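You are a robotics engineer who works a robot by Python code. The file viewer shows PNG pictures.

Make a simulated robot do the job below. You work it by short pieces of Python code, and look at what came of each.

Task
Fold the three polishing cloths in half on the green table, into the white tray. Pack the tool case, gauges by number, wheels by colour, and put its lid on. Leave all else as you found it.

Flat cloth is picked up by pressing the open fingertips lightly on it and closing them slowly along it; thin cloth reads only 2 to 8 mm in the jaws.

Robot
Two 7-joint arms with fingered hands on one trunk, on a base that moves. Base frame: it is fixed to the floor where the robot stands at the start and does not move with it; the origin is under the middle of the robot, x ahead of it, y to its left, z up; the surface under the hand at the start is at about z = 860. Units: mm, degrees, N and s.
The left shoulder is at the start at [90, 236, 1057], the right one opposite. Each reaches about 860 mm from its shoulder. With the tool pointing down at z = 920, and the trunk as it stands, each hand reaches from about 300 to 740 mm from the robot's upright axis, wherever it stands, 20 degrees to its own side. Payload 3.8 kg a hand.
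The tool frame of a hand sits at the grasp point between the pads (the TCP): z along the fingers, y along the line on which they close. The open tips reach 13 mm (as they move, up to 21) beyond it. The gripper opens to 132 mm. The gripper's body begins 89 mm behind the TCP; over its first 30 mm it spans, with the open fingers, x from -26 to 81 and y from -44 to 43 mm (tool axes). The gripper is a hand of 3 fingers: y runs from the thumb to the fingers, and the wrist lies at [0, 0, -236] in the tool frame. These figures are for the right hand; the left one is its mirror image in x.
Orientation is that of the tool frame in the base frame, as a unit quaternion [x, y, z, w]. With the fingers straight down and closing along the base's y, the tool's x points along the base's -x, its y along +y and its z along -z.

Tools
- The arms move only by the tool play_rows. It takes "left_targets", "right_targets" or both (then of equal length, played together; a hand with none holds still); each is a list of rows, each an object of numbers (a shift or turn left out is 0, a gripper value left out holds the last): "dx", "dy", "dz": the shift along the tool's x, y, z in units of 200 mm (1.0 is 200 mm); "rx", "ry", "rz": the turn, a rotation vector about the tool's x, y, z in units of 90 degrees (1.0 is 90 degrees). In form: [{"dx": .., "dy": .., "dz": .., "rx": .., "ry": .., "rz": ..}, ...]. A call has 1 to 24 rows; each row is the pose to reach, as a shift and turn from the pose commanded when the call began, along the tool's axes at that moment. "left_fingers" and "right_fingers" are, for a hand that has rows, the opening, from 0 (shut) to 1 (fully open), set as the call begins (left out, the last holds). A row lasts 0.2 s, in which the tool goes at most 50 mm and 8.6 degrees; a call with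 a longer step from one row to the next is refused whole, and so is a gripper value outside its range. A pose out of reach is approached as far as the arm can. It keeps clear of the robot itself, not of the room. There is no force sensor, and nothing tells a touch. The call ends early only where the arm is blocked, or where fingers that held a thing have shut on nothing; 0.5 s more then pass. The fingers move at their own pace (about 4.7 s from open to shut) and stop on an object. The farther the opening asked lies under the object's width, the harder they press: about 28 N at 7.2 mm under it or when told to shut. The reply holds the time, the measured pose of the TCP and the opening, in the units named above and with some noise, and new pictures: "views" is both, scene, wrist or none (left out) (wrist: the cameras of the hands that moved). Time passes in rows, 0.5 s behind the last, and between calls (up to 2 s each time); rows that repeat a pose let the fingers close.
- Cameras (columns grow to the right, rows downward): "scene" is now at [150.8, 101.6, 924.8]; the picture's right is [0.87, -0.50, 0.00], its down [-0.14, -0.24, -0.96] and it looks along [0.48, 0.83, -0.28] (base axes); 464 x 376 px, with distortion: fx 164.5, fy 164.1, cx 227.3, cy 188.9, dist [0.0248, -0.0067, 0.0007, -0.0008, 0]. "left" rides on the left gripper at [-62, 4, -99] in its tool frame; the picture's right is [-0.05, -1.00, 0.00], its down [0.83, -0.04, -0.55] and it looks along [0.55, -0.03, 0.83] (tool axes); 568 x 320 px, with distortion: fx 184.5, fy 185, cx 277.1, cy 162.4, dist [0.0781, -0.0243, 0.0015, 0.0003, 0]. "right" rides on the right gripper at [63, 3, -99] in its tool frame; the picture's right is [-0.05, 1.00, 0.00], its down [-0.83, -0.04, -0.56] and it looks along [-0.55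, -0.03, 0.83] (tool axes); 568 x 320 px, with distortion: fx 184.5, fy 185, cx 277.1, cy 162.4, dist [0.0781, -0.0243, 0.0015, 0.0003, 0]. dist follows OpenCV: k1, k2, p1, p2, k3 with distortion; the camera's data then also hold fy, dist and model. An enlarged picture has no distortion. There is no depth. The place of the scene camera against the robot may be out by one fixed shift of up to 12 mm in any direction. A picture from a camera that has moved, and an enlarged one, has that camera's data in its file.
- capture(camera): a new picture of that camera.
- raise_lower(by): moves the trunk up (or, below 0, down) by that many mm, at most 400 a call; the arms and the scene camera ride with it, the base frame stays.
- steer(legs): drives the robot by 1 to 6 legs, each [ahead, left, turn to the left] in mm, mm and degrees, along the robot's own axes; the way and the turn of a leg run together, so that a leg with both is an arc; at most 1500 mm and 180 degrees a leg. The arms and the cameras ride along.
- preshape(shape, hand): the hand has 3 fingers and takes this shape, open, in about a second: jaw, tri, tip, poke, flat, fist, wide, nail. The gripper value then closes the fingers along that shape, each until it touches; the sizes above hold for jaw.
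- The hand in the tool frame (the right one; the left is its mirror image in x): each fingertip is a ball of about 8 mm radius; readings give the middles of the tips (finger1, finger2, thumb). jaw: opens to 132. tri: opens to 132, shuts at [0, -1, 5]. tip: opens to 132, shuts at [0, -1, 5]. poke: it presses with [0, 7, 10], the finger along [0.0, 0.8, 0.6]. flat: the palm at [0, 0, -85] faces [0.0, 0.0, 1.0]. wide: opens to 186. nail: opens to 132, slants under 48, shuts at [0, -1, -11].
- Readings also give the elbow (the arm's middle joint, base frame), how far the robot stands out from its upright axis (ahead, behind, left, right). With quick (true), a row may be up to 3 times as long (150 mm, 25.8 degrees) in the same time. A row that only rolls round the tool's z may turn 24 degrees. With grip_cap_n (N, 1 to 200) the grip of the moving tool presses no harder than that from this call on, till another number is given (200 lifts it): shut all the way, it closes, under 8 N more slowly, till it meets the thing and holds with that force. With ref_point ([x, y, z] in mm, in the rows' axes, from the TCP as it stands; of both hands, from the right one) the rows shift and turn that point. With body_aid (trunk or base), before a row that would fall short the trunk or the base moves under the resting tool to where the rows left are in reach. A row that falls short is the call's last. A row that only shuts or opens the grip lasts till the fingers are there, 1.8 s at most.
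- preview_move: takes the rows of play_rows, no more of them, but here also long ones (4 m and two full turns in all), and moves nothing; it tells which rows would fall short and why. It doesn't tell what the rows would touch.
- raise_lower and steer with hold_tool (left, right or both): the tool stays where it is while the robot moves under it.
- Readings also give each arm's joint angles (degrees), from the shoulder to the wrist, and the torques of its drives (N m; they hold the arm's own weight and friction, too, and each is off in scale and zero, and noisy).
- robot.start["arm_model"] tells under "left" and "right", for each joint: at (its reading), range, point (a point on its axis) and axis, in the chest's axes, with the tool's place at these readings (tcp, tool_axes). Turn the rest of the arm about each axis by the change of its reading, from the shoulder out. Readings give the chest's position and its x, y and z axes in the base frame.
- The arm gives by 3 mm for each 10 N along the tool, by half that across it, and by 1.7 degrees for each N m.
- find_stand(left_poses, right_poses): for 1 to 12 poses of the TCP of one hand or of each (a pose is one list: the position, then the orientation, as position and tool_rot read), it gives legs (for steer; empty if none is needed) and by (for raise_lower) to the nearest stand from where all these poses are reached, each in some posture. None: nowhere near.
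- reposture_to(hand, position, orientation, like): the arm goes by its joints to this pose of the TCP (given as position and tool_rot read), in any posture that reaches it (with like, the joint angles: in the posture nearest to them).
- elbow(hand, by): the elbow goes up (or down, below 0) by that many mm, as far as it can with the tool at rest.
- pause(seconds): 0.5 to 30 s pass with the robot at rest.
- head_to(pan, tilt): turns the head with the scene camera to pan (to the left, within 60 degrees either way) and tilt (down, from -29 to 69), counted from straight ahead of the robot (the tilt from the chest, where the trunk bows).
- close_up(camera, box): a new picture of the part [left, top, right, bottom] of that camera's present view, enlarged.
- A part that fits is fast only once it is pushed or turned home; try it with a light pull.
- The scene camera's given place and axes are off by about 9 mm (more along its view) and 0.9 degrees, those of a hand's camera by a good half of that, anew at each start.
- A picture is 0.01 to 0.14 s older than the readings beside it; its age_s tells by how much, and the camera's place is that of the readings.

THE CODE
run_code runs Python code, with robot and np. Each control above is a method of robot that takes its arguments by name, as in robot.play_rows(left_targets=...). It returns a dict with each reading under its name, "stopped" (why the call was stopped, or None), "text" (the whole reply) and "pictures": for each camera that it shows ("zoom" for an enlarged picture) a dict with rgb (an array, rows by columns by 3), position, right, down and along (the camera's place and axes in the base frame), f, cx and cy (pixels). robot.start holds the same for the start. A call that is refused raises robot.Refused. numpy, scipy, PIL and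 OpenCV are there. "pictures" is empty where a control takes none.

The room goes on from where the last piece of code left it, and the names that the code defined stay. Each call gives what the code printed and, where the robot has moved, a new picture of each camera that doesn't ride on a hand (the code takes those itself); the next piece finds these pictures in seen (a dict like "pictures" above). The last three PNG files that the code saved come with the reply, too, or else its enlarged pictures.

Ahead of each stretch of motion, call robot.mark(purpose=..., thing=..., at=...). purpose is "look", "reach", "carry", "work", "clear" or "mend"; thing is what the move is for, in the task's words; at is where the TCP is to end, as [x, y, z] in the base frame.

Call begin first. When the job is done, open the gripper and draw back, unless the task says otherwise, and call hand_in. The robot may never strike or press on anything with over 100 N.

Request:
begin()

```text
The code runs in /workdir/runs/start0.
t: 0.0
left_position: [259.2, 400.5, 1079.0]
left_tool_rot: [0.001, 1.0, 0.0, 0.001]
left_width: 131.7
left_shape: jaw
left_fingertips: [[-12.9, 73.9, 4.3], [12.5, 73.8, 5.0], [0.1, -74.7, 3.7]]
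left_joint angles: [94.8, 139.2, -35.1, 122.8, -44.2, 105.5, -64.6]
left_joint torques: [0.4, 3.87, 3.08, -5.13, -0.04, -0.03, 0.01]
left_elbow: [-4.0, 502.9, 1215.0]
right_position: [372.4, 37.1, 1004.2]
right_tool_rot: [0.004, 1.0, 0.001, 0.002]
right_width: 131.7
right_shape: jaw
right_fingertips: [[11.8, 74.0, 4.9], [-12.4, 74.0, 4.6], [0.1, -74.7, 4.6]]
right_joint angles: [135.6, 39.4, -67.3, 105.1, 113.3, -97.5, 9.5]
right_joint torques: [12.8, 4.38, 6.95, -2.92, 0.01, -0.08, -0.11]
right_elbow: [391.0, -258.0, 1189.7]
trunk travel left (down, up): [-359.0, 123.0]
robot x, y, heading: [-1.2, -1.5, -0.2]
stands out: [460.0, 280.0, 580.0, 320.0]
chest position: [44.9, 0.0, 1057.5]
chest axes: [[0.8801, 0.0, -0.4747], [0.0, 1.0, 0.0], [0.4747, 0.0, 0.8801]]
head pan, tilt: [60.2, 16.3]
at 0 s; pictures: scene
```

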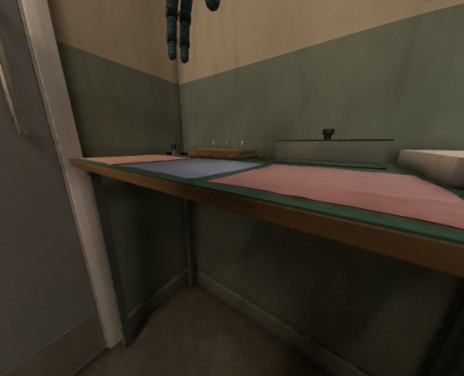

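```python
import json
s=robot.start
print(s.keys())
print(s['text'])
print(json.dumps(s['arm_model'],default=str))
from PIL import Image
def save(p,name,scale=1):
    im=Image.fromarray(np.asarray(p['rgb']).astype(np.uint8))
    if scale!=1: im=im.resize((int(im.width*scale),int(im.height*scale)),Image.LANCZOS)
    im.save(name)
for c in ['left','right','scene']:
    r=robot.capture(camera=c)
    p=r['pictures'][c]
    print(c,{k:v for k,v in p.items() if k!='rgb'})
    save(p,c+'.png',2)
print([m for m in dir(robot) if not m.startswith('_')])
```

```text
dict_keys(['stopped', 'text', 't', 'left_position', 'left_tool_rot', 'left_width', 'left_shape', 'left_fingertips', 'left_joint angles', 'left_joint torques', 'left_elbow', 'right_position', 'right_tool_rot', 'right_width', 'right_shape', 'right_fingertips', 'right_joint angles', 'right_joint torques', 'right_elbow', 'trunk travel left (down, up)', 'robot x, y, heading', 'stands out', 'chest position', 'chest axes', 'head pan, tilt', 'pictures', 'arm_model'])
t: 0.0
left_position: [259.2, 400.5, 1079.0]
left_tool_rot: [0.001, 1.0, 0.0, 0.001]
left_width: 131.7
left_shape: jaw
left_fingertips: [[-12.9, 73.9, 4.3], [12.5, 73.8, 5.0], [0.1, -74.7, 3.7]]
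left_joint angles: [94.8, 139.2, -35.1, 122.8, -44.2, 105.5, -64.6]
left_joint torques: [0.4, 3.87, 3.08, -5.13, -0.04, -0.03, 0.01]
left_elbow: [-4.0, 502.9, 1215.0]
right_position: [372.4, 37.1, 1004.2]
right_tool_rot: [0.004, 1.0, 0.001, 0.002]
right_width: 131.7
right_shape: jaw
right_fingertips: [[11.8, 74.0, 4.9], [-12.4, 74.0, 4.6], [0.1, -74.7, 4.6]]
right_joint angles: [135.6, 39.4, -67.3, 105.1, 113.3, -97.5, 9.5]
right_joint torques: [12.8, 4.38, 6.95, -2.92, 0.01, -0.08, -0.11]
right_elbow: [391.0, -258.0, 1189.7]
trunk travel left (down, up): [-359.0, 123.0]
robot x, y, heading: [-1.2, -1.5, -0.2]
stands out: [460.0, 280.0, 580.0, 320.0]
chest position: [44.9, 0.0, 1057.5]
chest axes: [[0.8801, 0.0, -0.4747], [0.0, 1.0, 0.0], [0.4747, 0.0, 0.8801]]
head pan, tilt: [60.2, 16.3]
{"left": {"at": [94.78, 139.16, -35.08, 122.83, -44.23, 105.49, -64.59], "range": [[-66.0, 170.0], [-23.0, 147.0], [-147.0, 147.0], [2.0, 144.0], [-164.0, 164.0], [-115.0, 115.0], [-172.0, 172.0]], "point": [[20.0, 173.9, 0.0], [40.3, 236.4, 21.1], [-10.7, 316.0, 41.3], [-117.4, 503.0, 115.2], [-63.2, 484.6, 196.8], [65.7, 400.6, 328.3], [92.0, 400.6, 280.0]], "axis": [[0.0, -0.9553, -0.2955], [-0.0833, -0.2945, 0.952], [0.5276, -0.8235, -0.2086], [0.7397, 0.5661, -0.3638], [-0.637, 0.4147, -0.6498], [0.3787, 0.9026, 0.2048], [-0.4769, 0.0006, 0.879]], "slides": [false, false, false, false, false, false, false], "tcp": [178.4, 400.5, 120.6], "tool_axes": [[-0.879, 0.0017, -0.4769], [0.0018, 1.0, 0.0002], [0.4769, -0.0006, -0.879]]}, "right": {"at": [135.64, 39.44, -67.27, 105.12, 113.32, -97.49, 9.55], "range": [[-66.0, 170.0], [-23.0, 147.0], [-147.0, 147.0], [2.0, 144.0], [-164.0, 164.0], [-115.0, 115.0], [-172.0, 172.0]], "point": [[20.0, -173.9, 0.0], [34.3, -232.6, 33.4], [96.9, -248.6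, 105.4], [241.9, -257.5, 280.5], [241.1, -161.5, 307.6], [200.7, 36.6, 316.1], [227.0, 36.7, 267.8]], "axis": [[0.0, -0.9553, 0.2955], [0.715, -0.2066, -0.6679], [0.6471, -0.1662, 0.7441], [-0.7617, -0.182, 0.6218], [-0.1998, 0.979, 0.0417], [0.8675, 0.1569, 0.472], [0.4776, 0.0018, -0.8786]], "slides": [false, false, false, false, false, false, false], "tcp": [313.6, 37.0, 108.4], "tool_axes": [[-0.8785, 0.009, -0.4776], [0.007, 1.0, 0.0059], [0.4776, 0.0018, -0.8786]]}}
left {'position': array([ 322.1,  404.6, 1178.8]), 'right': array([ 5.010e-02, -9.987e-01, -1.000e-04]), 'down': array([-0.8332, -0.0419,  0.5515]), 'along': array([-0.5508, -0.0275, -0.8342]), 'f': 184.5, 'cx': 277.1, 'cy': 162.4, 'fy': 185.0, 'dist': array([ 0.0781, -0.0243,  0.0015,  0.0003,  0.    ]), 'model': 'radial', 'age_s': 0.097}
right {'position': array([ 309.5,   40.6, 1103.3]), 'right': array([0.0612, 0.9982, 0.0031]), 'down': array([ 0.8273, -0.0524,  0.5593]), 'along': array([ 0.5584, -0.0316, -0.8289]), 'f': 184.5, 'cx': 277.1, 'cy': 162.4, 'fy': 185.0, 'dist': array([ 0.0781, -0.0243,  0.0015,  0.0003,  0.    ]), 'model': 'radial', 'age_s': 0.069}
scene {'position': array([150.8, 101.6, 924.8]), 'right': array([ 0.8674, -0.4976,  0.    ]), 'down': array([-0.1398, -0.2436, -0.9597]), 'along': array([ 0.4776,  0.8325, -0.2809]), 'f': 164.5, 'cx': 227.3, 'cy': 188.9, 'fy': 164.1, 'dist': array([ 0.0248, -0.0067,  0.0007, -0.0008,  0.    ]), 'model': 'radial', 'age_s': 0.089}
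['Refused', 'start']
at 0 s; pictures: left.png, right.png, scene.png
```

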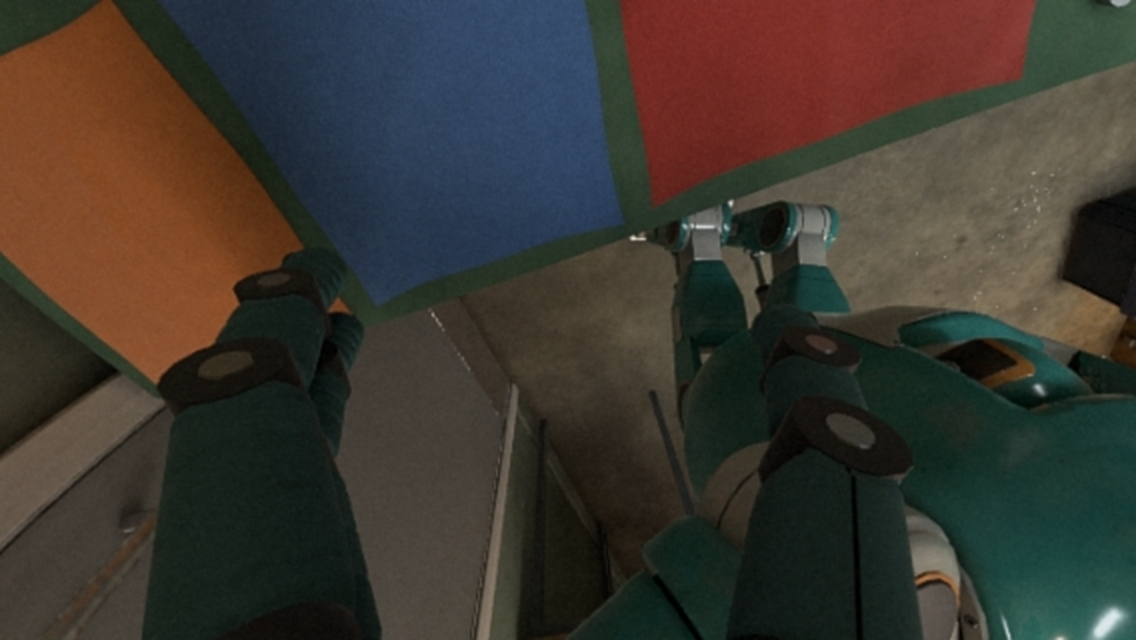

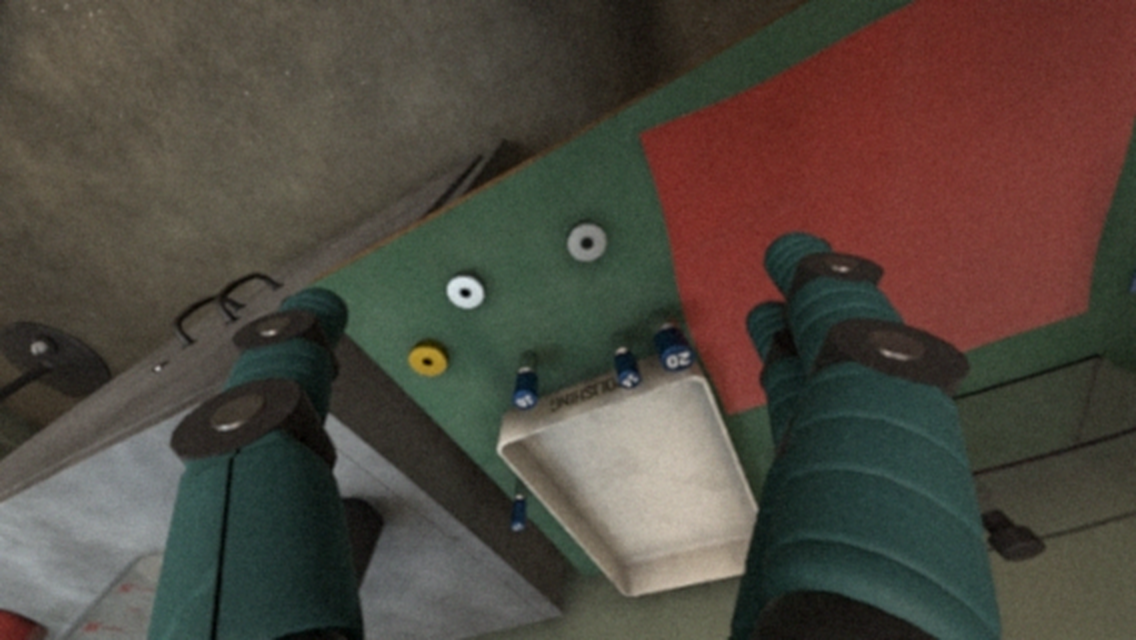

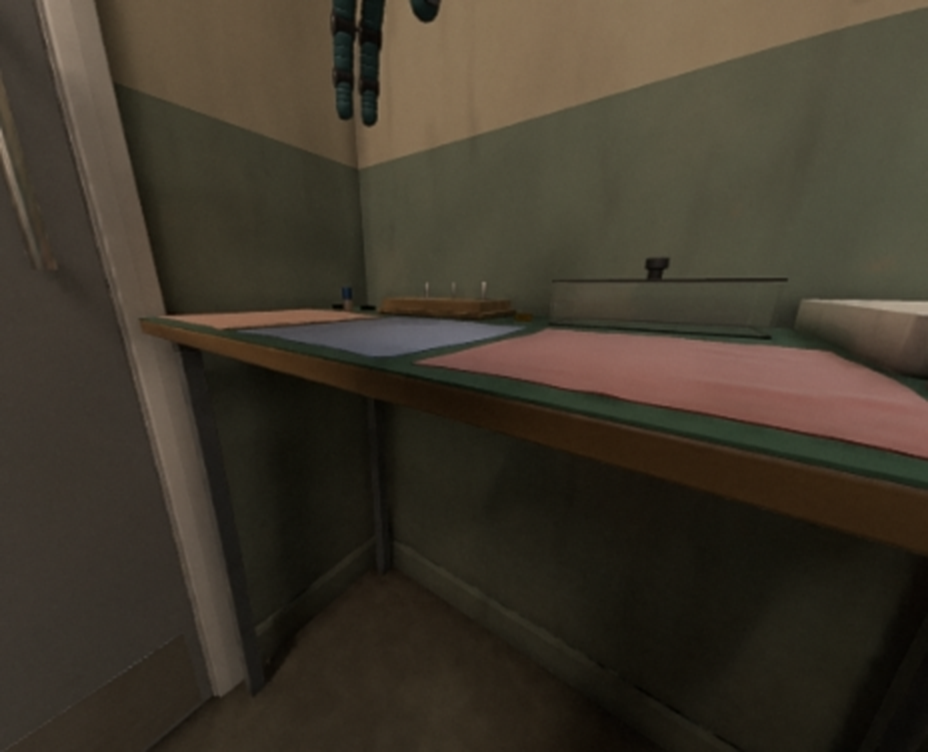

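```python
import cv2
from scipy.spatial.transform import Rotation as Rot
from PIL import ImageDraw
np.set_printoptions(precision=1,suppress=True,linewidth=160)
def camK(p):
    K=np.array([[p['f'],0,p['cx']],[0,p.get('fy',p['f']),p['cy']],[0,0,1.]])
    d=np.array(p['dist'],float) if p.get('dist') is not None else np.zeros(5)
    R=np.array([p['right'],p['down'],p['along']],float)
    return K,d,R,np.array(p['position'],float)
def proj(p,P):
    K,d,R,c=camK(p)
    X=(np.asarray(P,float).reshape(-1,3)-c)@R.T
    z=X[:,2]; x=X[:,0]/z; y=X[:,1]/z
    r2=x*x+y*y
    k=1+d[0]*r2+d[1]*r2**2+d[4]*r2**3
    xd=x*k+2*d[2]*x*y+d[3]*(r2+2*x*x); yd=y*k+d[2]*(r2+2*y*y)+2*d[3]*x*y
    u=K[0,0]*xd+K[0,2]; v=K[1,1]*yd+K[1,2]
    bad=(z<=1)|((r2>3.6)&(np.abs(d).sum()>0))
    u[bad]=-1e4; v[bad]=-1e4
    return np.stack([u,v],1)
def ray(p,uv):
    K,d,R,c=camK(p)
    q=cv2.undistortPointsIter(np.asarray(uv,float).reshape(-1,1,2),K,d,None,None,(3,100,1e-9)).reshape(-1,2)
    D=np.c_[q,np.ones(len(q))]@R
    return c,D/np.linalg.norm(D,axis=1)[:,None]
def onz(p,uv,z):
    c,D=ray(p,uv)
    return c+D*((z-c[2])/D[:,2])[:,None]
def tri(obs):
    A=np.zeros((3,3));b=np.zeros(3);L=[]
    for p,uv in obs:
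        c,D=ray(p,[uv]);D=D[0];M=np.eye(3)-np.outer(D,D);A+=M;b+=M@c;L.append((c,M))
    X=np.linalg.solve(A,b)
    return X,[round(float(np.linalg.norm(M@(X-c))),1) for c,M in L]
def ortho(p,z,x0,x1,y0,y1,s=1.0,grid=50,name=None,frame=None):
    # picture: up = +x, left = +y
    H=int((x1-x0)*s);W=int((y1-y0)*s)
    xs=x1-(np.arange(H)+.5)/s; ys=y1-(np.arange(W)+.5)/s
    X,Y=np.meshgrid(xs,ys,indexing='ij')
    P=np.stack([X.ravel(),Y.ravel(),np.full(X.size,z)],1)
    if frame is not None: P=frame(P)
    uv=proj(p,P).astype(np.float32)
    im=cv2.remap(np.asarray(p['rgb']).astype(np.uint8),uv[:,0].reshape(H,W),uv[:,1].reshape(H,W),cv2.INTER_CUBIC)
    I=Image.fromarray(im)
    if grid:
        dr=ImageDraw.Draw(I,'RGBA')
        for x in range(int(np.ceil(x0/grid))*grid,int(x1)+1,grid):
            r=(x1-x)*s; dr.line([(0,r),(W,r)],fill=(255,255,255,50)); dr.text((2,r-10),str(x),fill=(255,255,0,255))
        for y in range(int(np.ceil(y0/grid))*grid,int(y1)+1,grid):
            c=(y1-y)*s; dr.line([(c,0),(c,H)],fill=(255,255,255,50)); dr.text((c+2,2),str(y),fill=(255,255,0,255))
    if name: I.save(name)
    return I
def cap(c): return robot.capture(camera=c)['pictures'][c]
L0=cap('left');R0=cap('right');S0=cap('scene')
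ortho(L0,860,0,900,-400,1000,1,100,'a.png')
ortho(R0,860,0,900,-400,1000,1,100,'b.png')
ortho(S0,860,0,900,-400,1000,1,100,'c.png')
```

```text
at 0 s; pictures: a.png, b.png, c.png
```

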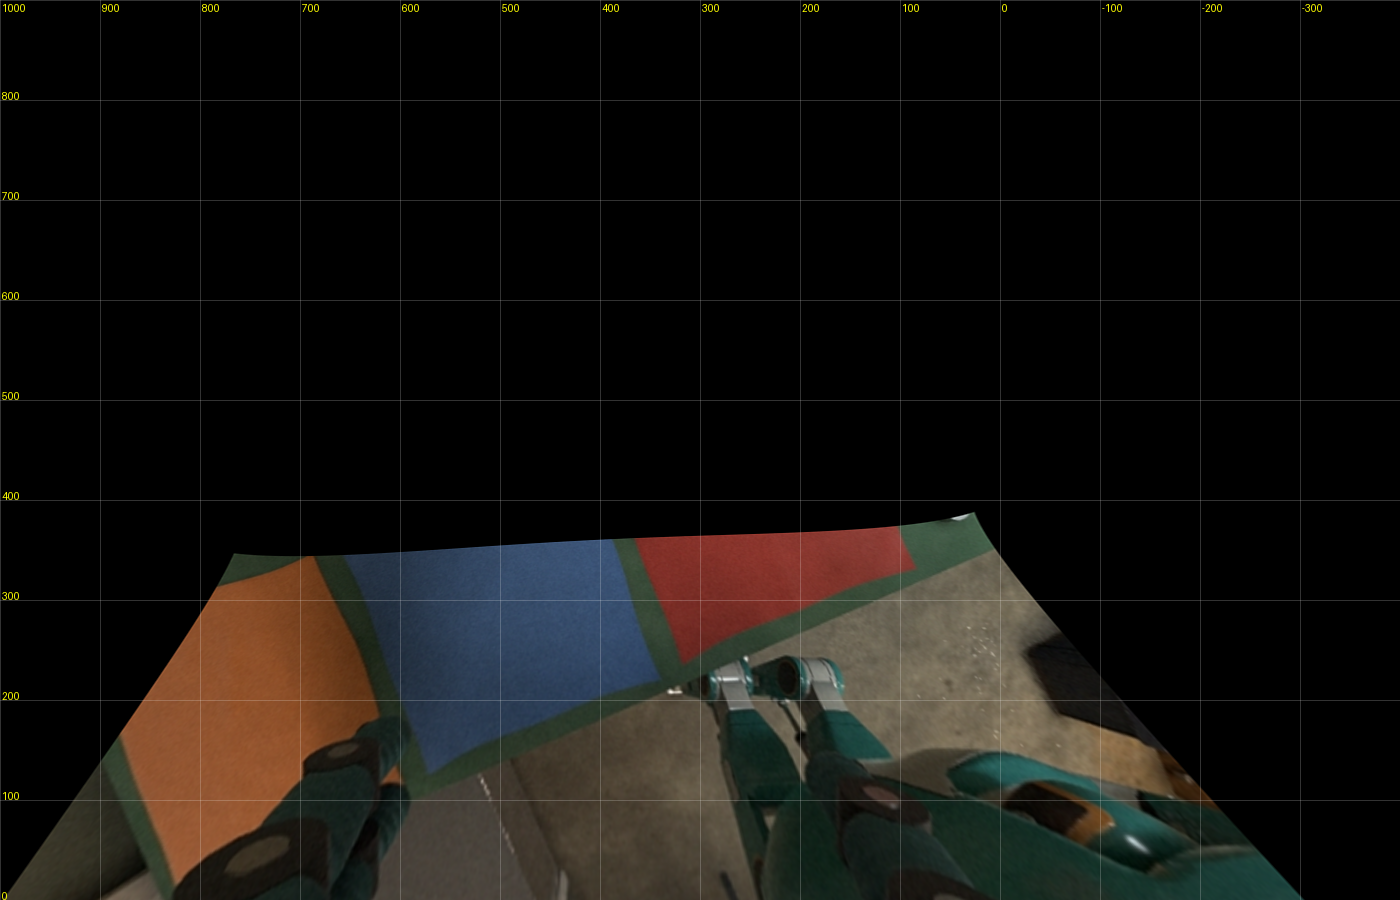

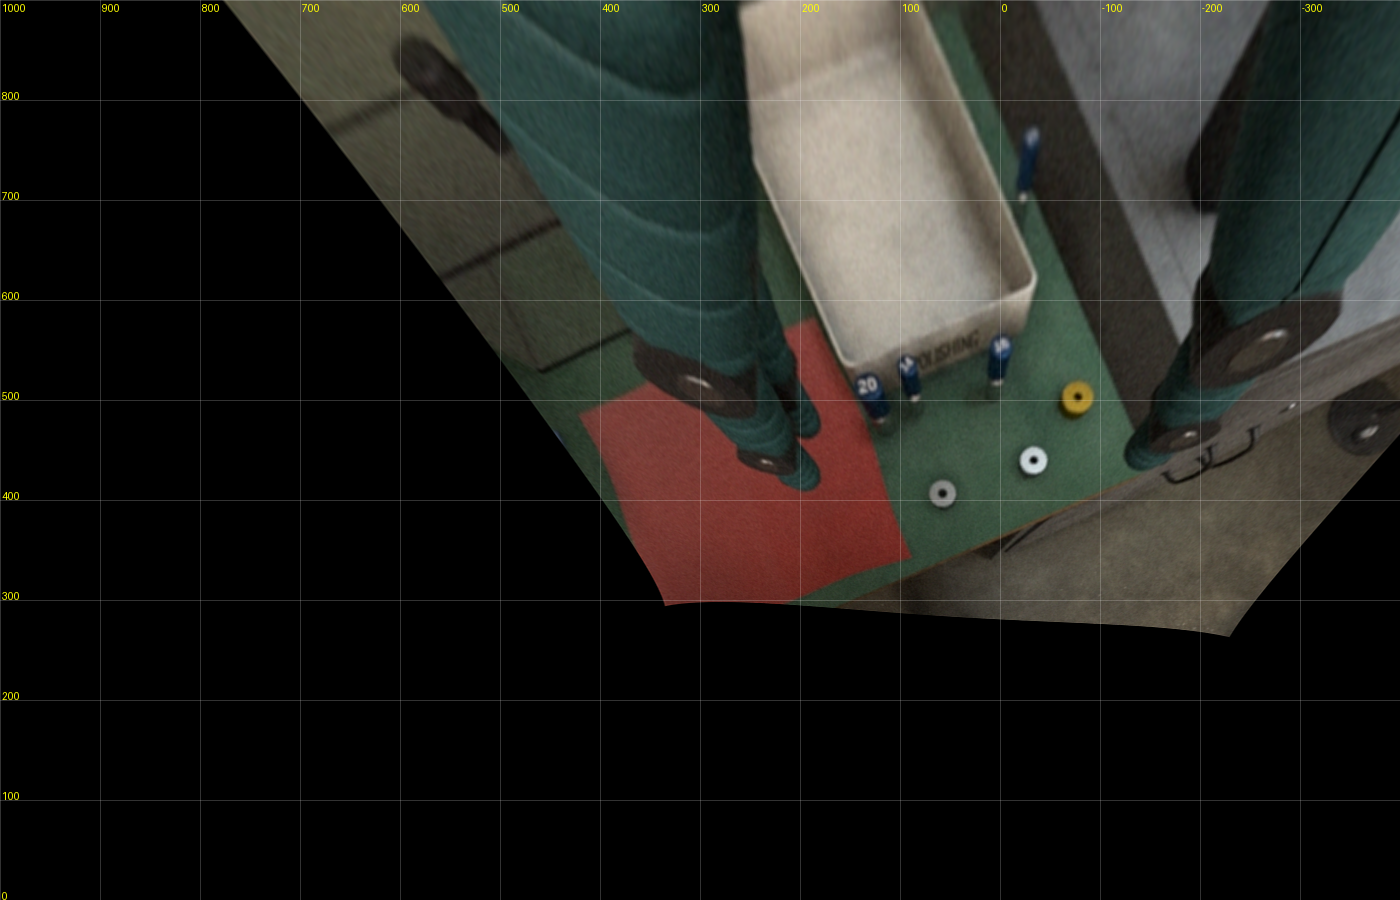

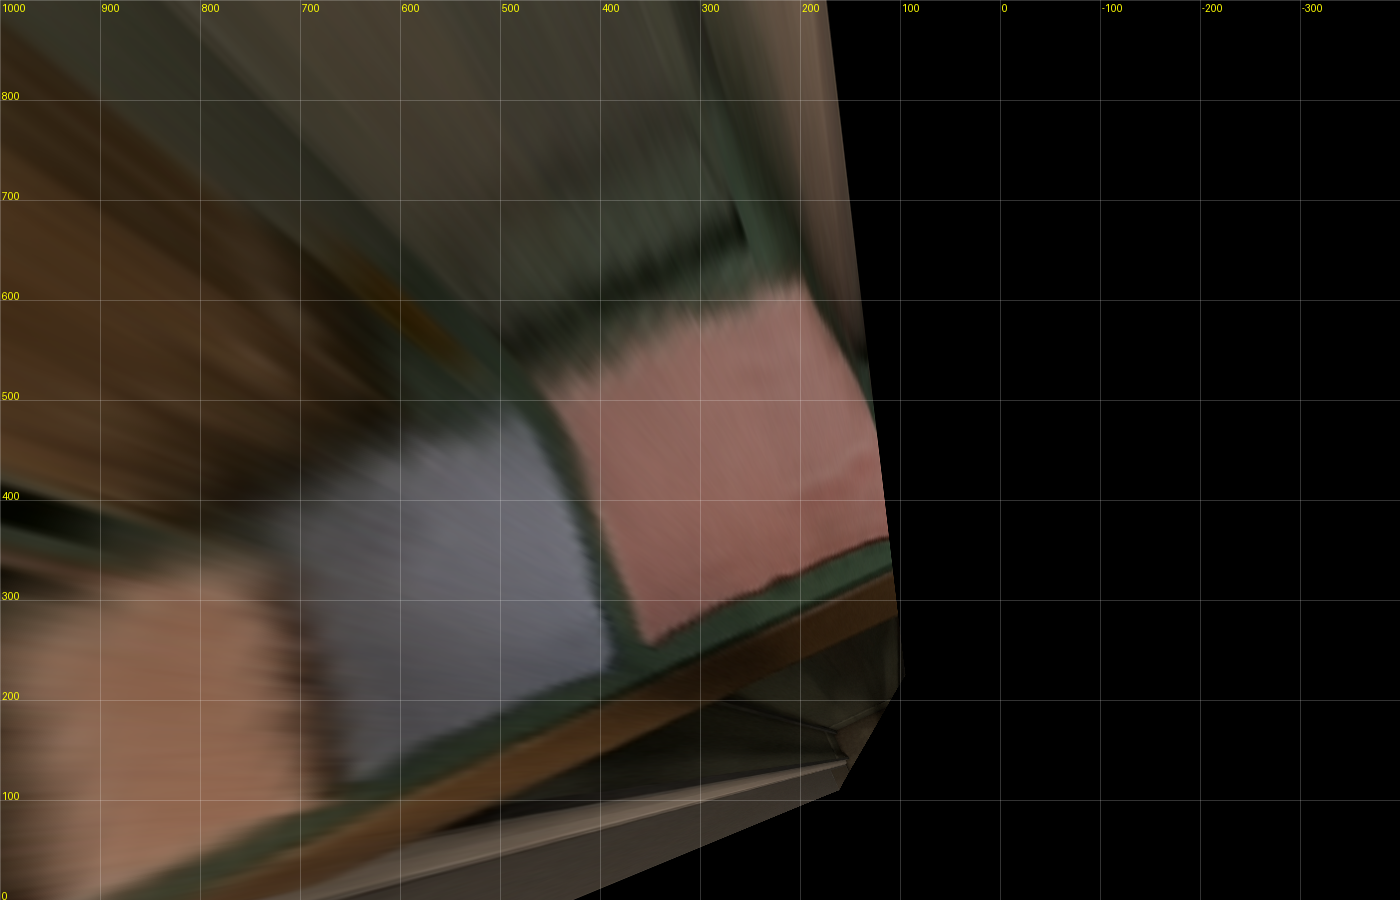

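```python
def zoom(c,box,name=None):
    r=robot.close_up(camera=c,box=[int(b) for b in box]); p=r['pictures']['zoom']
    if name: save(p,name)
    return p
Z1=zoom('scene',[150,120,280,185],'a.png')
Z2=zoom('scene',[265,110,410,190],'b.png')
Z3=zoom('right',[190,100,390,300],'c.png')
print(Z1['rgb'].shape,{k:v for k,v in Z1.items() if k!='rgb'})
```

```text
(380, 464, 3) {'position': array([150.8, 101.6, 924.8]), 'right': array([ 0.9, -0.5,  0. ]), 'down': array([-0.1, -0.2, -1. ]), 'along': array([ 0.5,  0.8, -0.3]), 'f': 589.7, 'cx': 275.4, 'cy': 320.4, 'age_s': 0.089}
at 0 s; pictures: a.png, b.png, c.png
```

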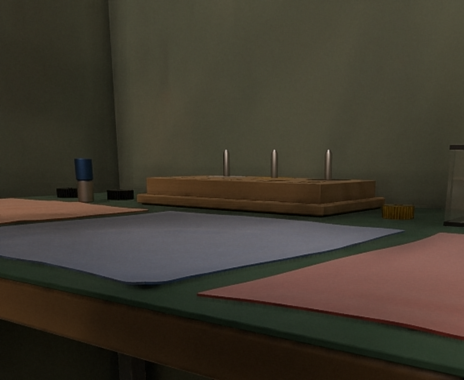

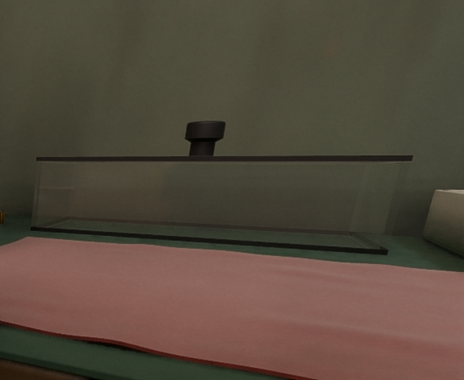

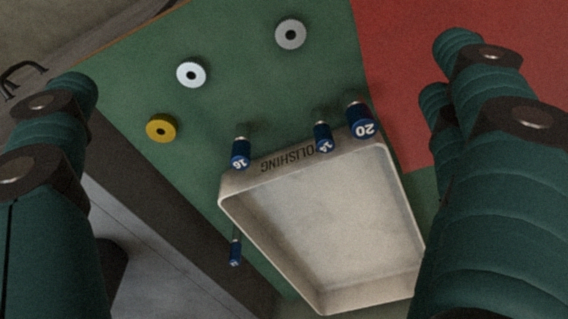

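```python
Z1=zoom('scene',[160,130,200,165]);save(Z1,'a.png',2)
Z2=zoom('right',[240,150,360,215]);save(Z2,'b.png',2)
Z3=zoom('right',[220,220,320,280]);save(Z3,'c.png',2)
```

```text
at 0 s; pictures: a.png, b.png, c.png
```

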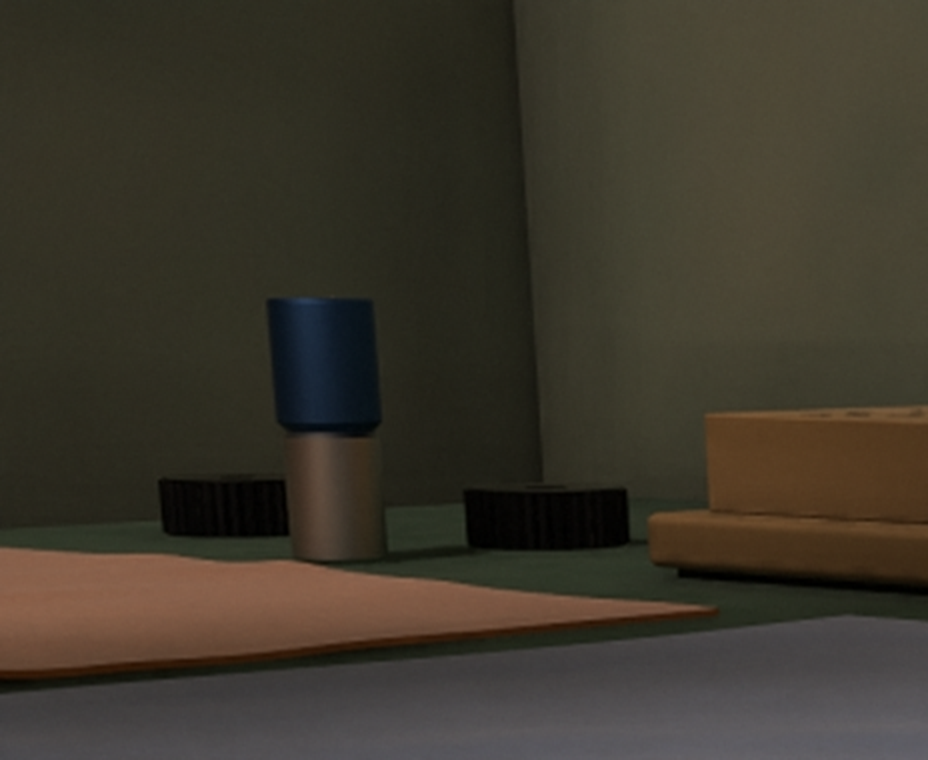

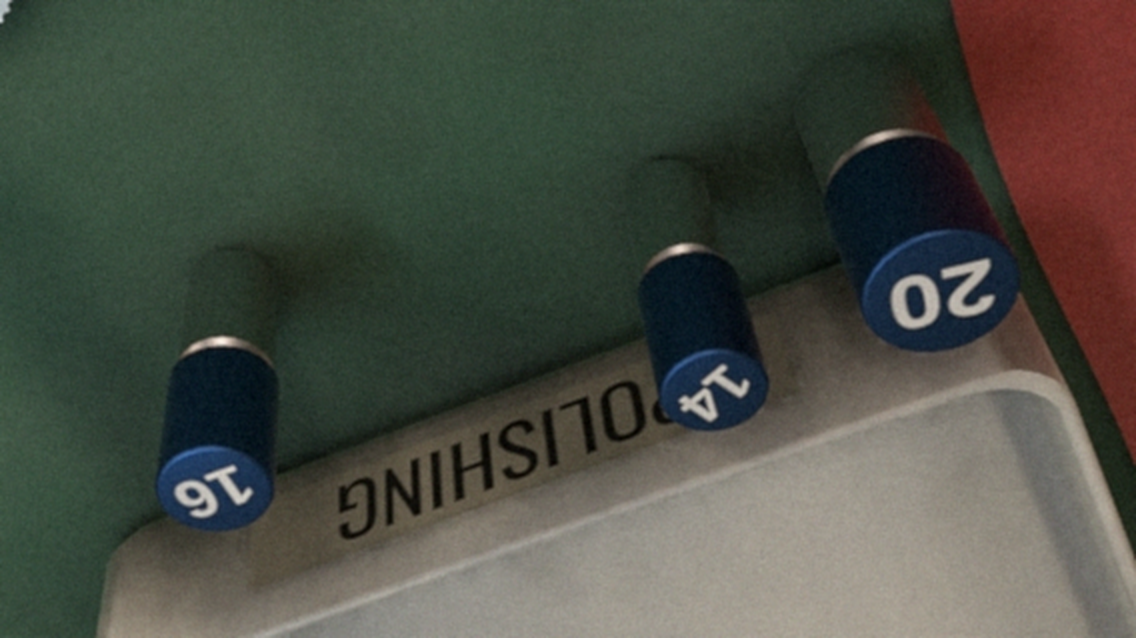

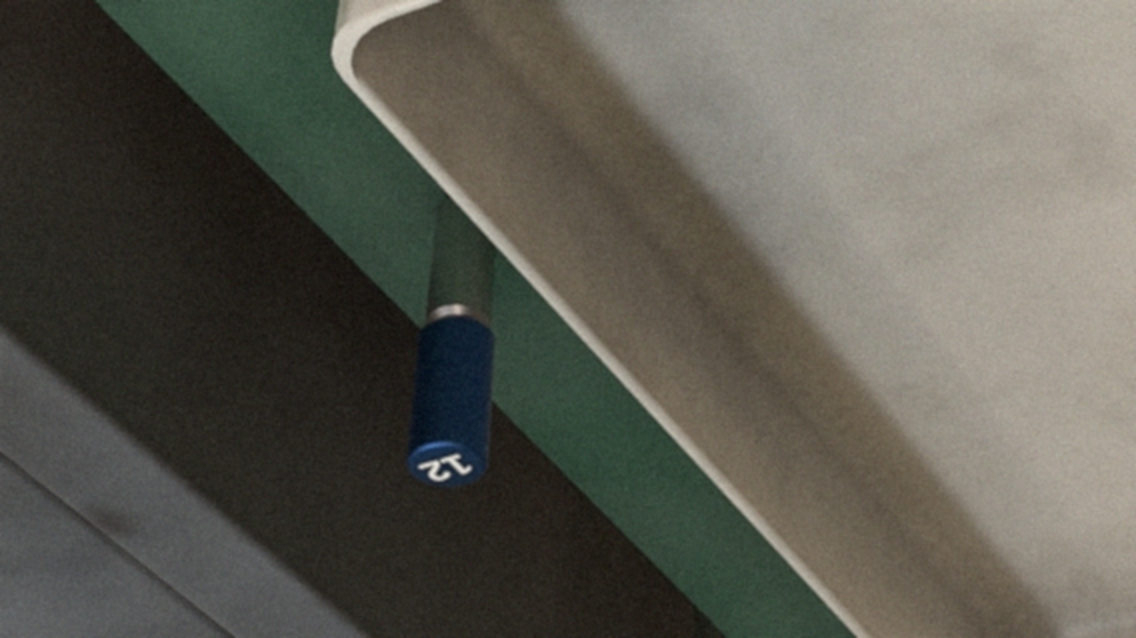

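```python
Z1=zoom('left',[284,80,568,320]);save(Z1,'a.png',2)
Z2=zoom('left',[0,100,284,320]);save(Z2,'b.png',2)
Z3=zoom('scene',[20,90,200,236]);save(Z3,'c.png',2)
```

```text
at 0 s; pictures: a.png, b.png, c.png
```

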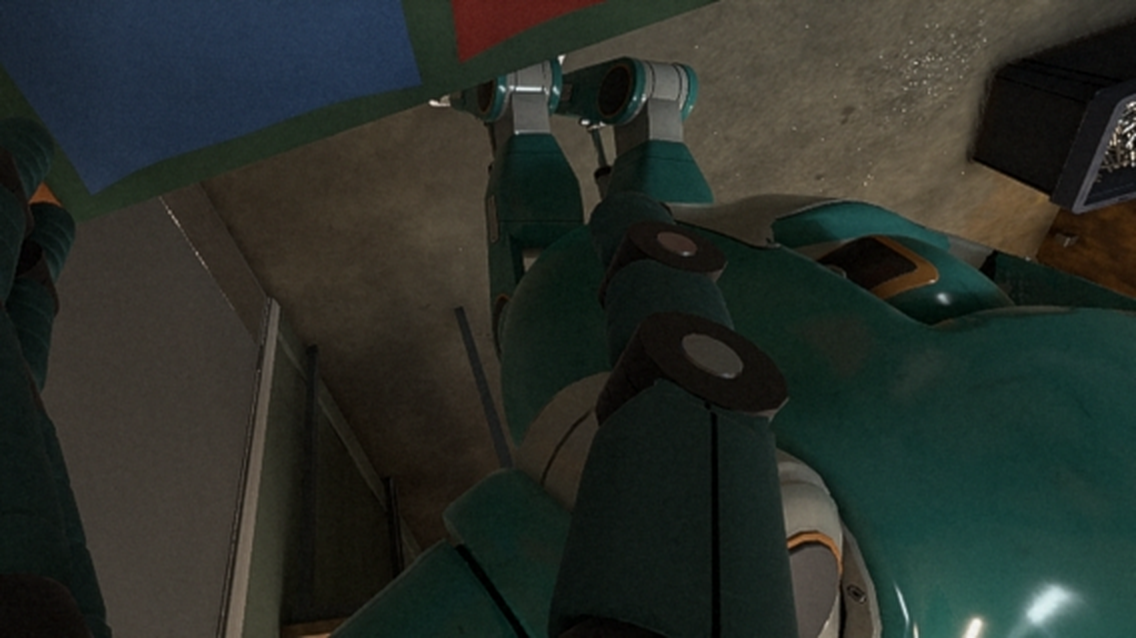

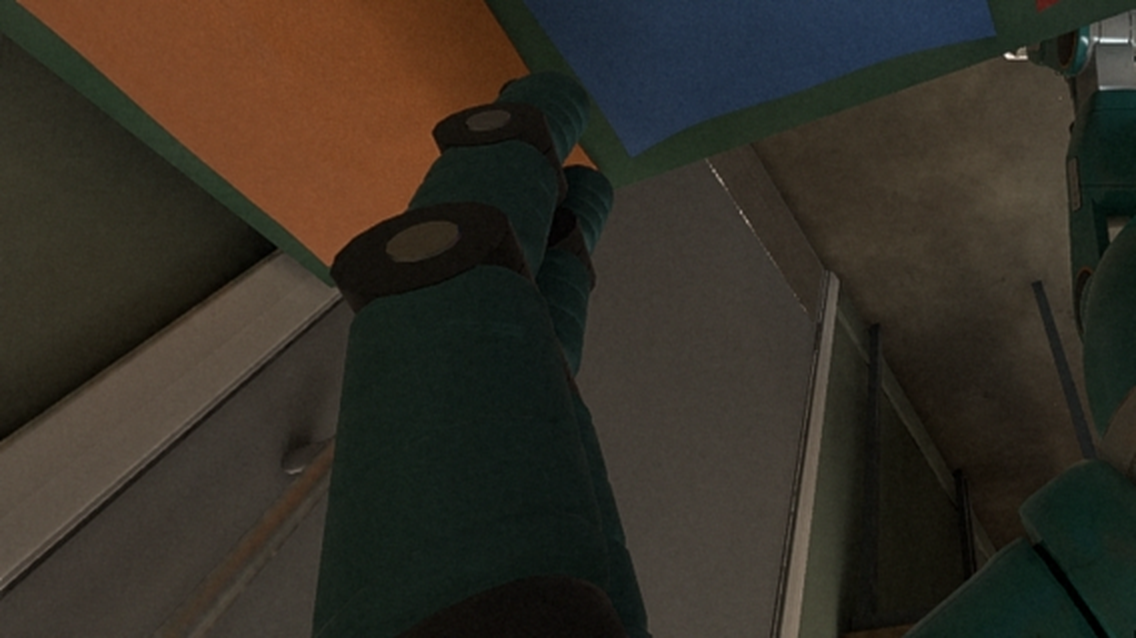

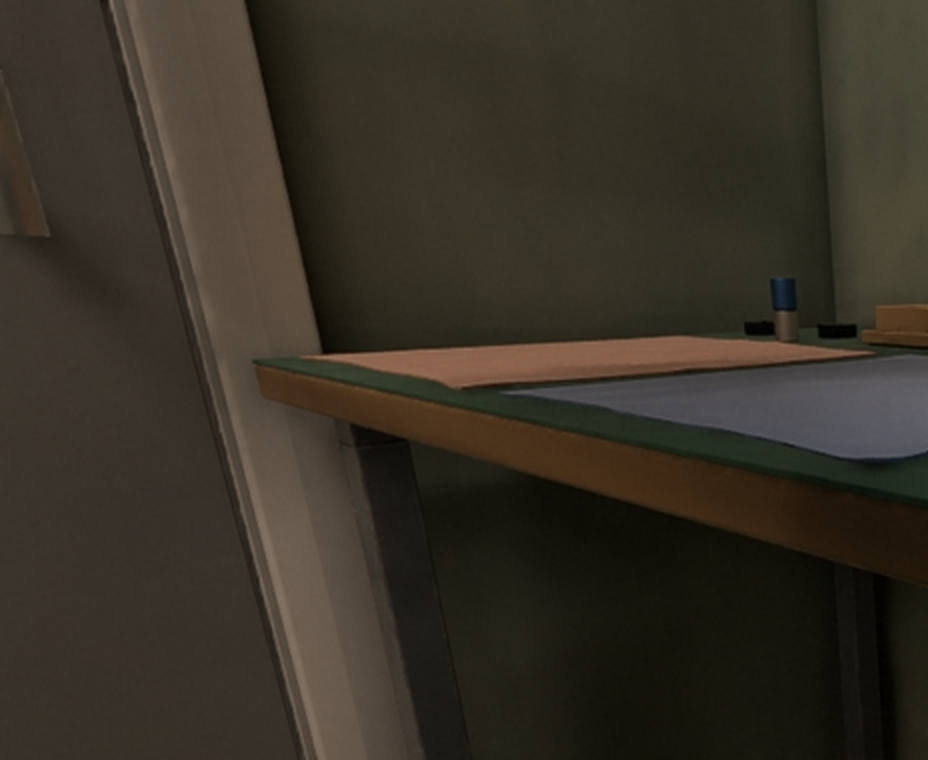

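```python
np.set_printoptions(precision=2,suppress=True,linewidth=160)
TH=np.radians(23.5)
def B2T(P):
    P=np.array(P,float); c,s=np.cos(TH),np.sin(TH)
    Q=P.copy(); Q[...,0]=P[...,0]*c+P[...,1]*s; Q[...,1]=-P[...,0]*s+P[...,1]*c; return Q
def T2B(P):
    P=np.array(P,float); c,s=np.cos(TH),np.sin(TH)
    Q=P.copy(); Q[...,0]=P[...,0]*c-P[...,1]*s; Q[...,1]=P[...,0]*s+P[...,1]*c; return Q
print('floor corner, doorframe foot, door bottom, back wall', B2T(onz(S0,[(196,284),(108,347),(80,372),(300,358)],0)))
print('left cam door bottom',B2T(onz(L0,[(232,150),(257,192),(300,272)],0)))
# red cloth near right corner in both hand cams
X,e=tri([(L0,(1022/2,79/2)),(R0,(640/2,134/2))]);print(X,e,B2T(X))
X,e=tri([(L0,(653/2,206/2)),(S0,(413/2,363/2))]);print(X,e,B2T(X))
print(B2T(onz(L0,[(1136/2,62/2),(632/2,237/2),(370/2,325/2),(2/2,282/2),(155/2,395/2)],860)))
print(B2T(onz(R0,[(805/2,2/2),(320/2,278/2),(345/2,332/2),(570/2,560/2)],860)))
ortho(S0,0,-200,1400,-400,1400,0.6,100,'a.png',frame=T2B)
```

```text
floor corner, doorframe foot, door bottom, back wall [[766.14 731.09   0.  ]
 [285.05 801.3    0.  ]
 [182.22 794.62  -0.  ]
 [772.5   74.43   0.  ]]
left cam door bottom [[  -55.08   787.36     0.  ]
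 [ -494.67   784.22     0.  ]
 [-1848.39   815.5      0.  ]]
[336.49  88.22 867.14] [5.7, 5.7] [343.76 -53.27 867.14]
[239.17 318.51 868.2 ] [1.1, 1.1] [346.34 196.72 868.2 ]
[[ 322.5  -136.88  860.  ]
 [ 322.58  219.2   860.  ]
 [ 325.5   492.52  860.  ]
 [ 481.73  771.46  860.  ]
 [ 329.28  765.01  860.  ]]
[[ 334.05   33.66  860.  ]
 [ 334.42 -290.5   860.  ]
 [ 377.47 -309.62  860.  ]
 [ 790.35 -311.74  860.  ]]
at 0 s; pictures: a.png
```

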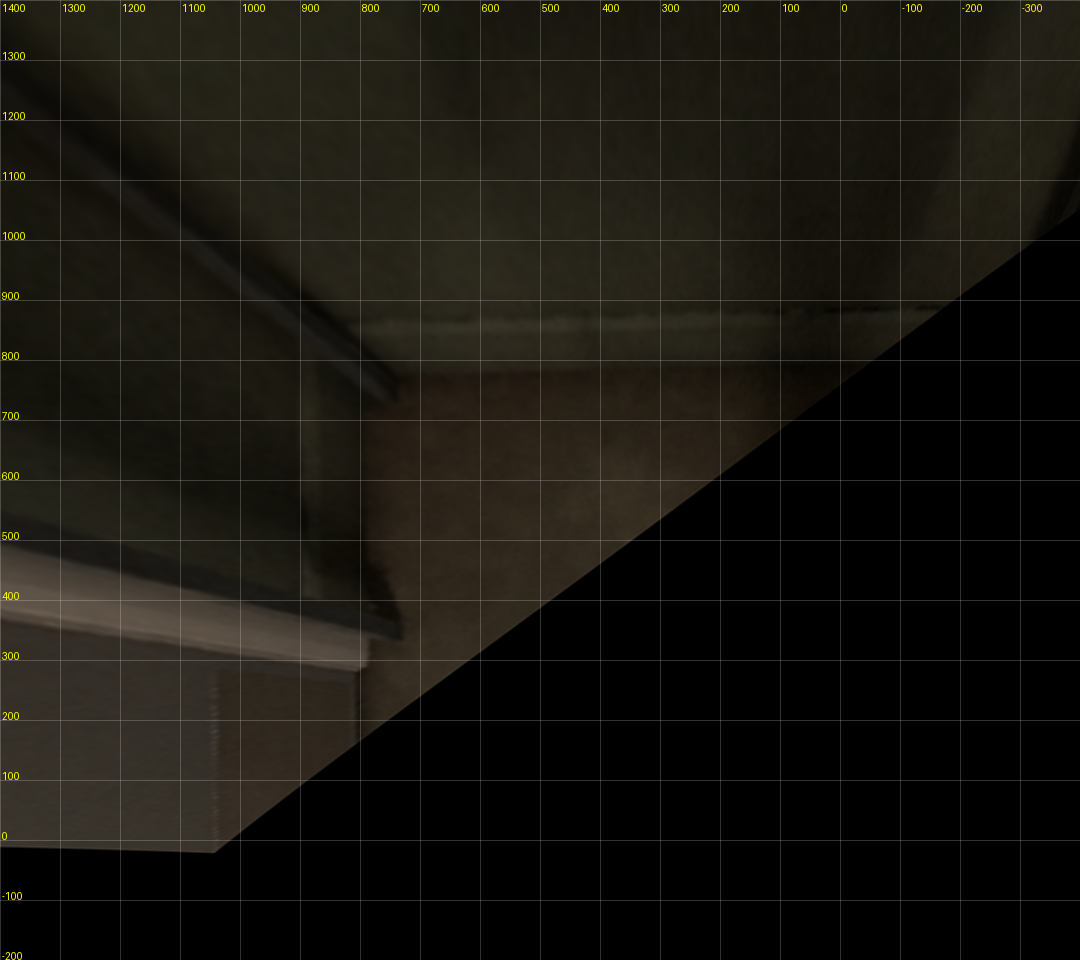

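```python
def show(r,keys=('t','stopped','left_position','left_tool_rot','left_width','left_joint angles','left_elbow','right_position','right_tool_rot','right_width','right_joint angles','right_elbow','robot x, y, heading','stands out','chest position','trunk travel left (down, up)')):
    for k in keys:
        if k in r: print(k,':',r[k])
robot.mark(purpose='look',thing='cloths, tray and tool case on the green table',at=[372,37,1114])
r=robot.raise_lower(by=110)
print(r['text'])
last=r
L1=cap('left');R1=cap('right');S1=cap('scene')
print({k:v for k,v in S1.items() if k!='rgb'})
save(L1,'a.png',2);save(R1,'b.png',2);save(S1,'c.png',2)
```

```text
t: 2.5
left_position: [259.5, 400.6, 1188.5]
left_tool_rot: [0.001, 1.0, 0.0, 0.002]
left_width: 131.7
left_shape: jaw
left_fingertips: [[-12.9, 73.9, 4.3], [12.5, 73.8, 5.0], [0.1, -74.7, 3.7]]
left_joint angles: [70.4, 121.6, -28.8, 118.2, -51.1, 105.9, -58.8]
left_joint torques: [4.39, 6.2, 3.52, -4.37, -0.04, 0.02, 0.0]
left_elbow: [7.0, 526.7, 1324.9]
right_position: [372.6, 37.1, 1113.3]
right_tool_rot: [0.004, 1.0, 0.001, 0.002]
right_width: 131.7
right_shape: jaw
right_fingertips: [[11.8, 74.0, 4.9], [-12.4, 74.0, 4.6], [0.1, -74.7, 4.6]]
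right_joint angles: [106.8, 29.3, -55.0, 95.9, 101.3, -108.1, 2.9]
right_joint torques: [14.48, 4.91, 7.21, -1.73, 0.02, -0.09, -0.09]
right_elbow: [355.1, -245.0, 1250.9]
trunk travel left (down, up): [-469.0, 13.0]
robot x, y, heading: [-1.2, -1.5, -0.2]
stands out: [430.0, 280.0, 600.0, 320.0]
chest position: [-6.3, -0.2, 1173.5]
chest axes: [[0.9834, 0.0, -0.1814], [0.0, 1.0, 0.0], [0.1814, 0.0, 0.9834]]
head pan, tilt: [45.9, 16.3]
{'position': array([ 189.5,   84. , 1066.2]), 'right': array([ 0.72, -0.7 ,  0.  ]), 'down': array([-0.2 , -0.2 , -0.96]), 'along': array([ 0.67,  0.69, -0.28]), 'f': 164.5, 'cx': 227.3, 'cy': 188.9, 'fy': 164.1, 'dist': array([ 0.02, -0.01,  0.  , -0.  ,  0.  ]), 'model': 'radial', 'age_s': 0.066}
at 2 s; pictures: scene, a.png, b.png, c.png
```

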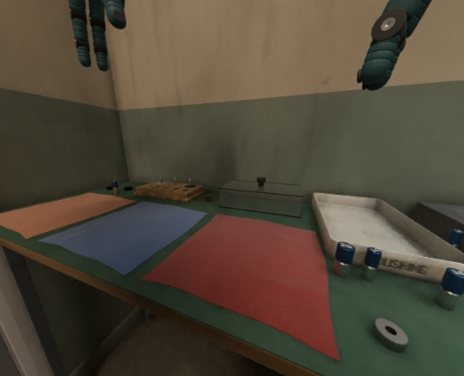

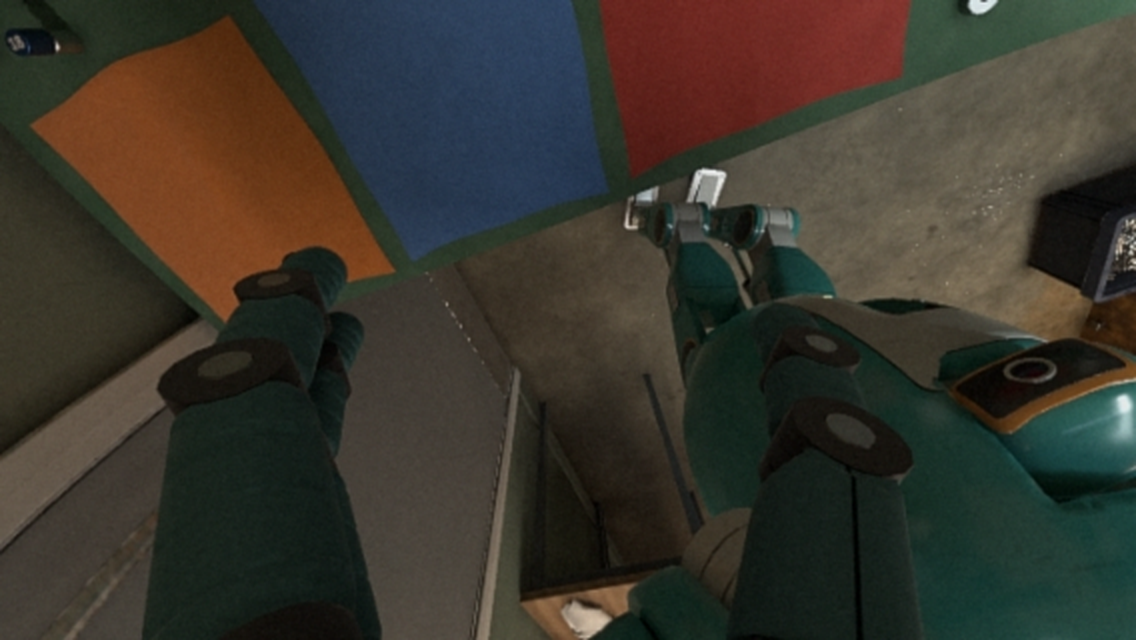

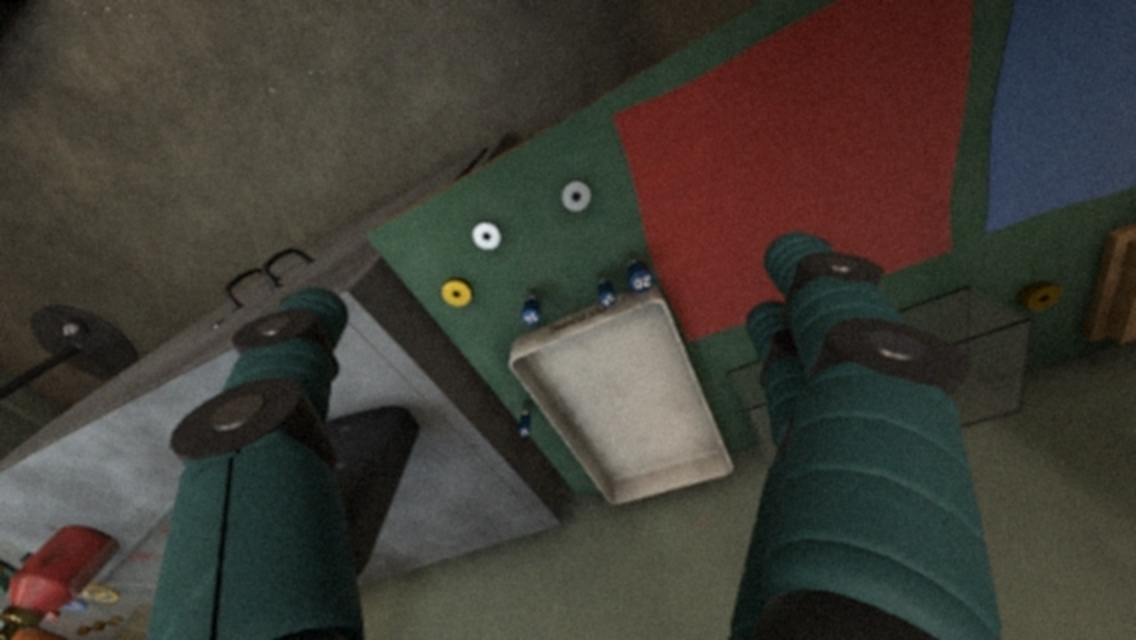

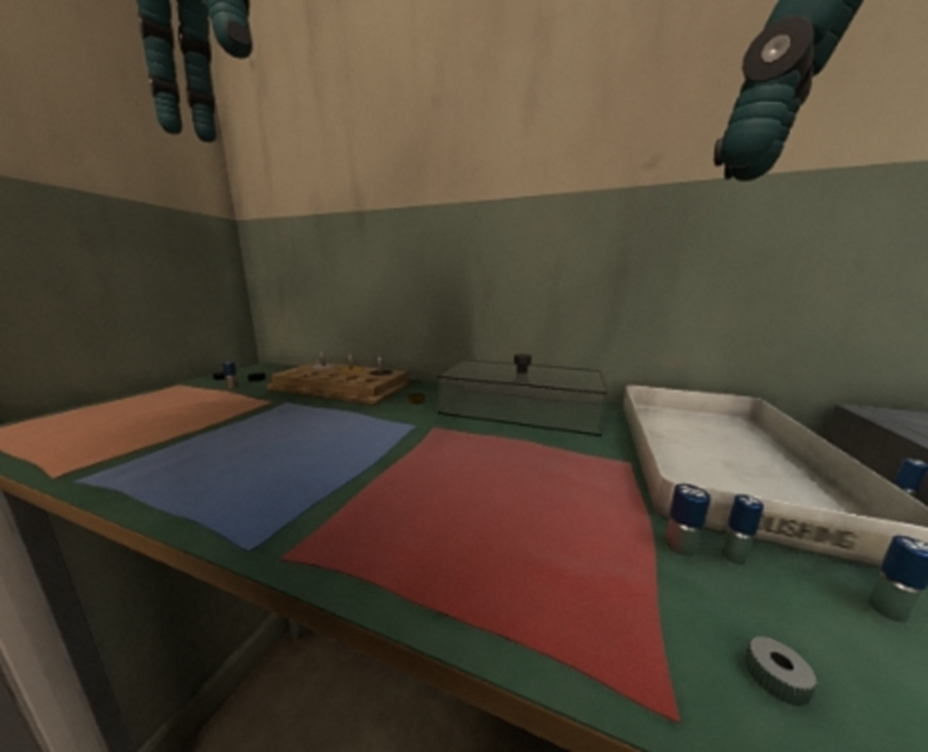

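```python
for nm,obs in {'red NR':[(L0,(1022/2,79/2)),(R0,(640/2,134/2)),(L1,(902/2,77/2)),(R1,(614/2,115/2)),(S1,(680/2,720/2))],
 'red NL':[(L0,(653/2,206/2)),(L1,(631/2,180/2)),(S1,(284/2,559/2)),(S0,(413/2,363/2))],
 'red FL':[(R0,(1088/2,311/2)),(R1,(952/2,251/2)),(S1,(434/2,428/2))],
 'red FR':[(R0,(728/2,415/2)),(R1,(692/2,341/2)),(S1,(630/2,463/2))],
 'blue NL':[(L0,(378/2,305/2)),(L1,(412/2,261/2)),(S1,(77/2,482/2))],
 }.items():
    X,e=tri(obs);print(nm,B2T(X),e)
ortho(R1,865,250,900,-400,500,1.5,50,'a.png',frame=T2B)
ortho(S1,865,250,900,-400,850,1.2,50,'b.png',frame=T2B)
Z=zoom('scene',[128,160,212,215]);save(Z,'c.png',2)
```

```text
red NR [344.02 -53.74 868.35] [6.4, 5.1, 6.2, 5.8, 2.1]
red NL [344.5  196.41 867.42] [1.2, 2.7, 1.4, 2.4]
red FL [621.62 202.36 850.96] [2.3, 4.4, 3.3]
red FR [610.89 -59.75 857.81] [2.4, 1.5, 1.2]
blue NL [341.91 471.3  864.56] [3.3, 1.7, 4.5]
at 2 s; pictures: a.png, b.png, c.png
```

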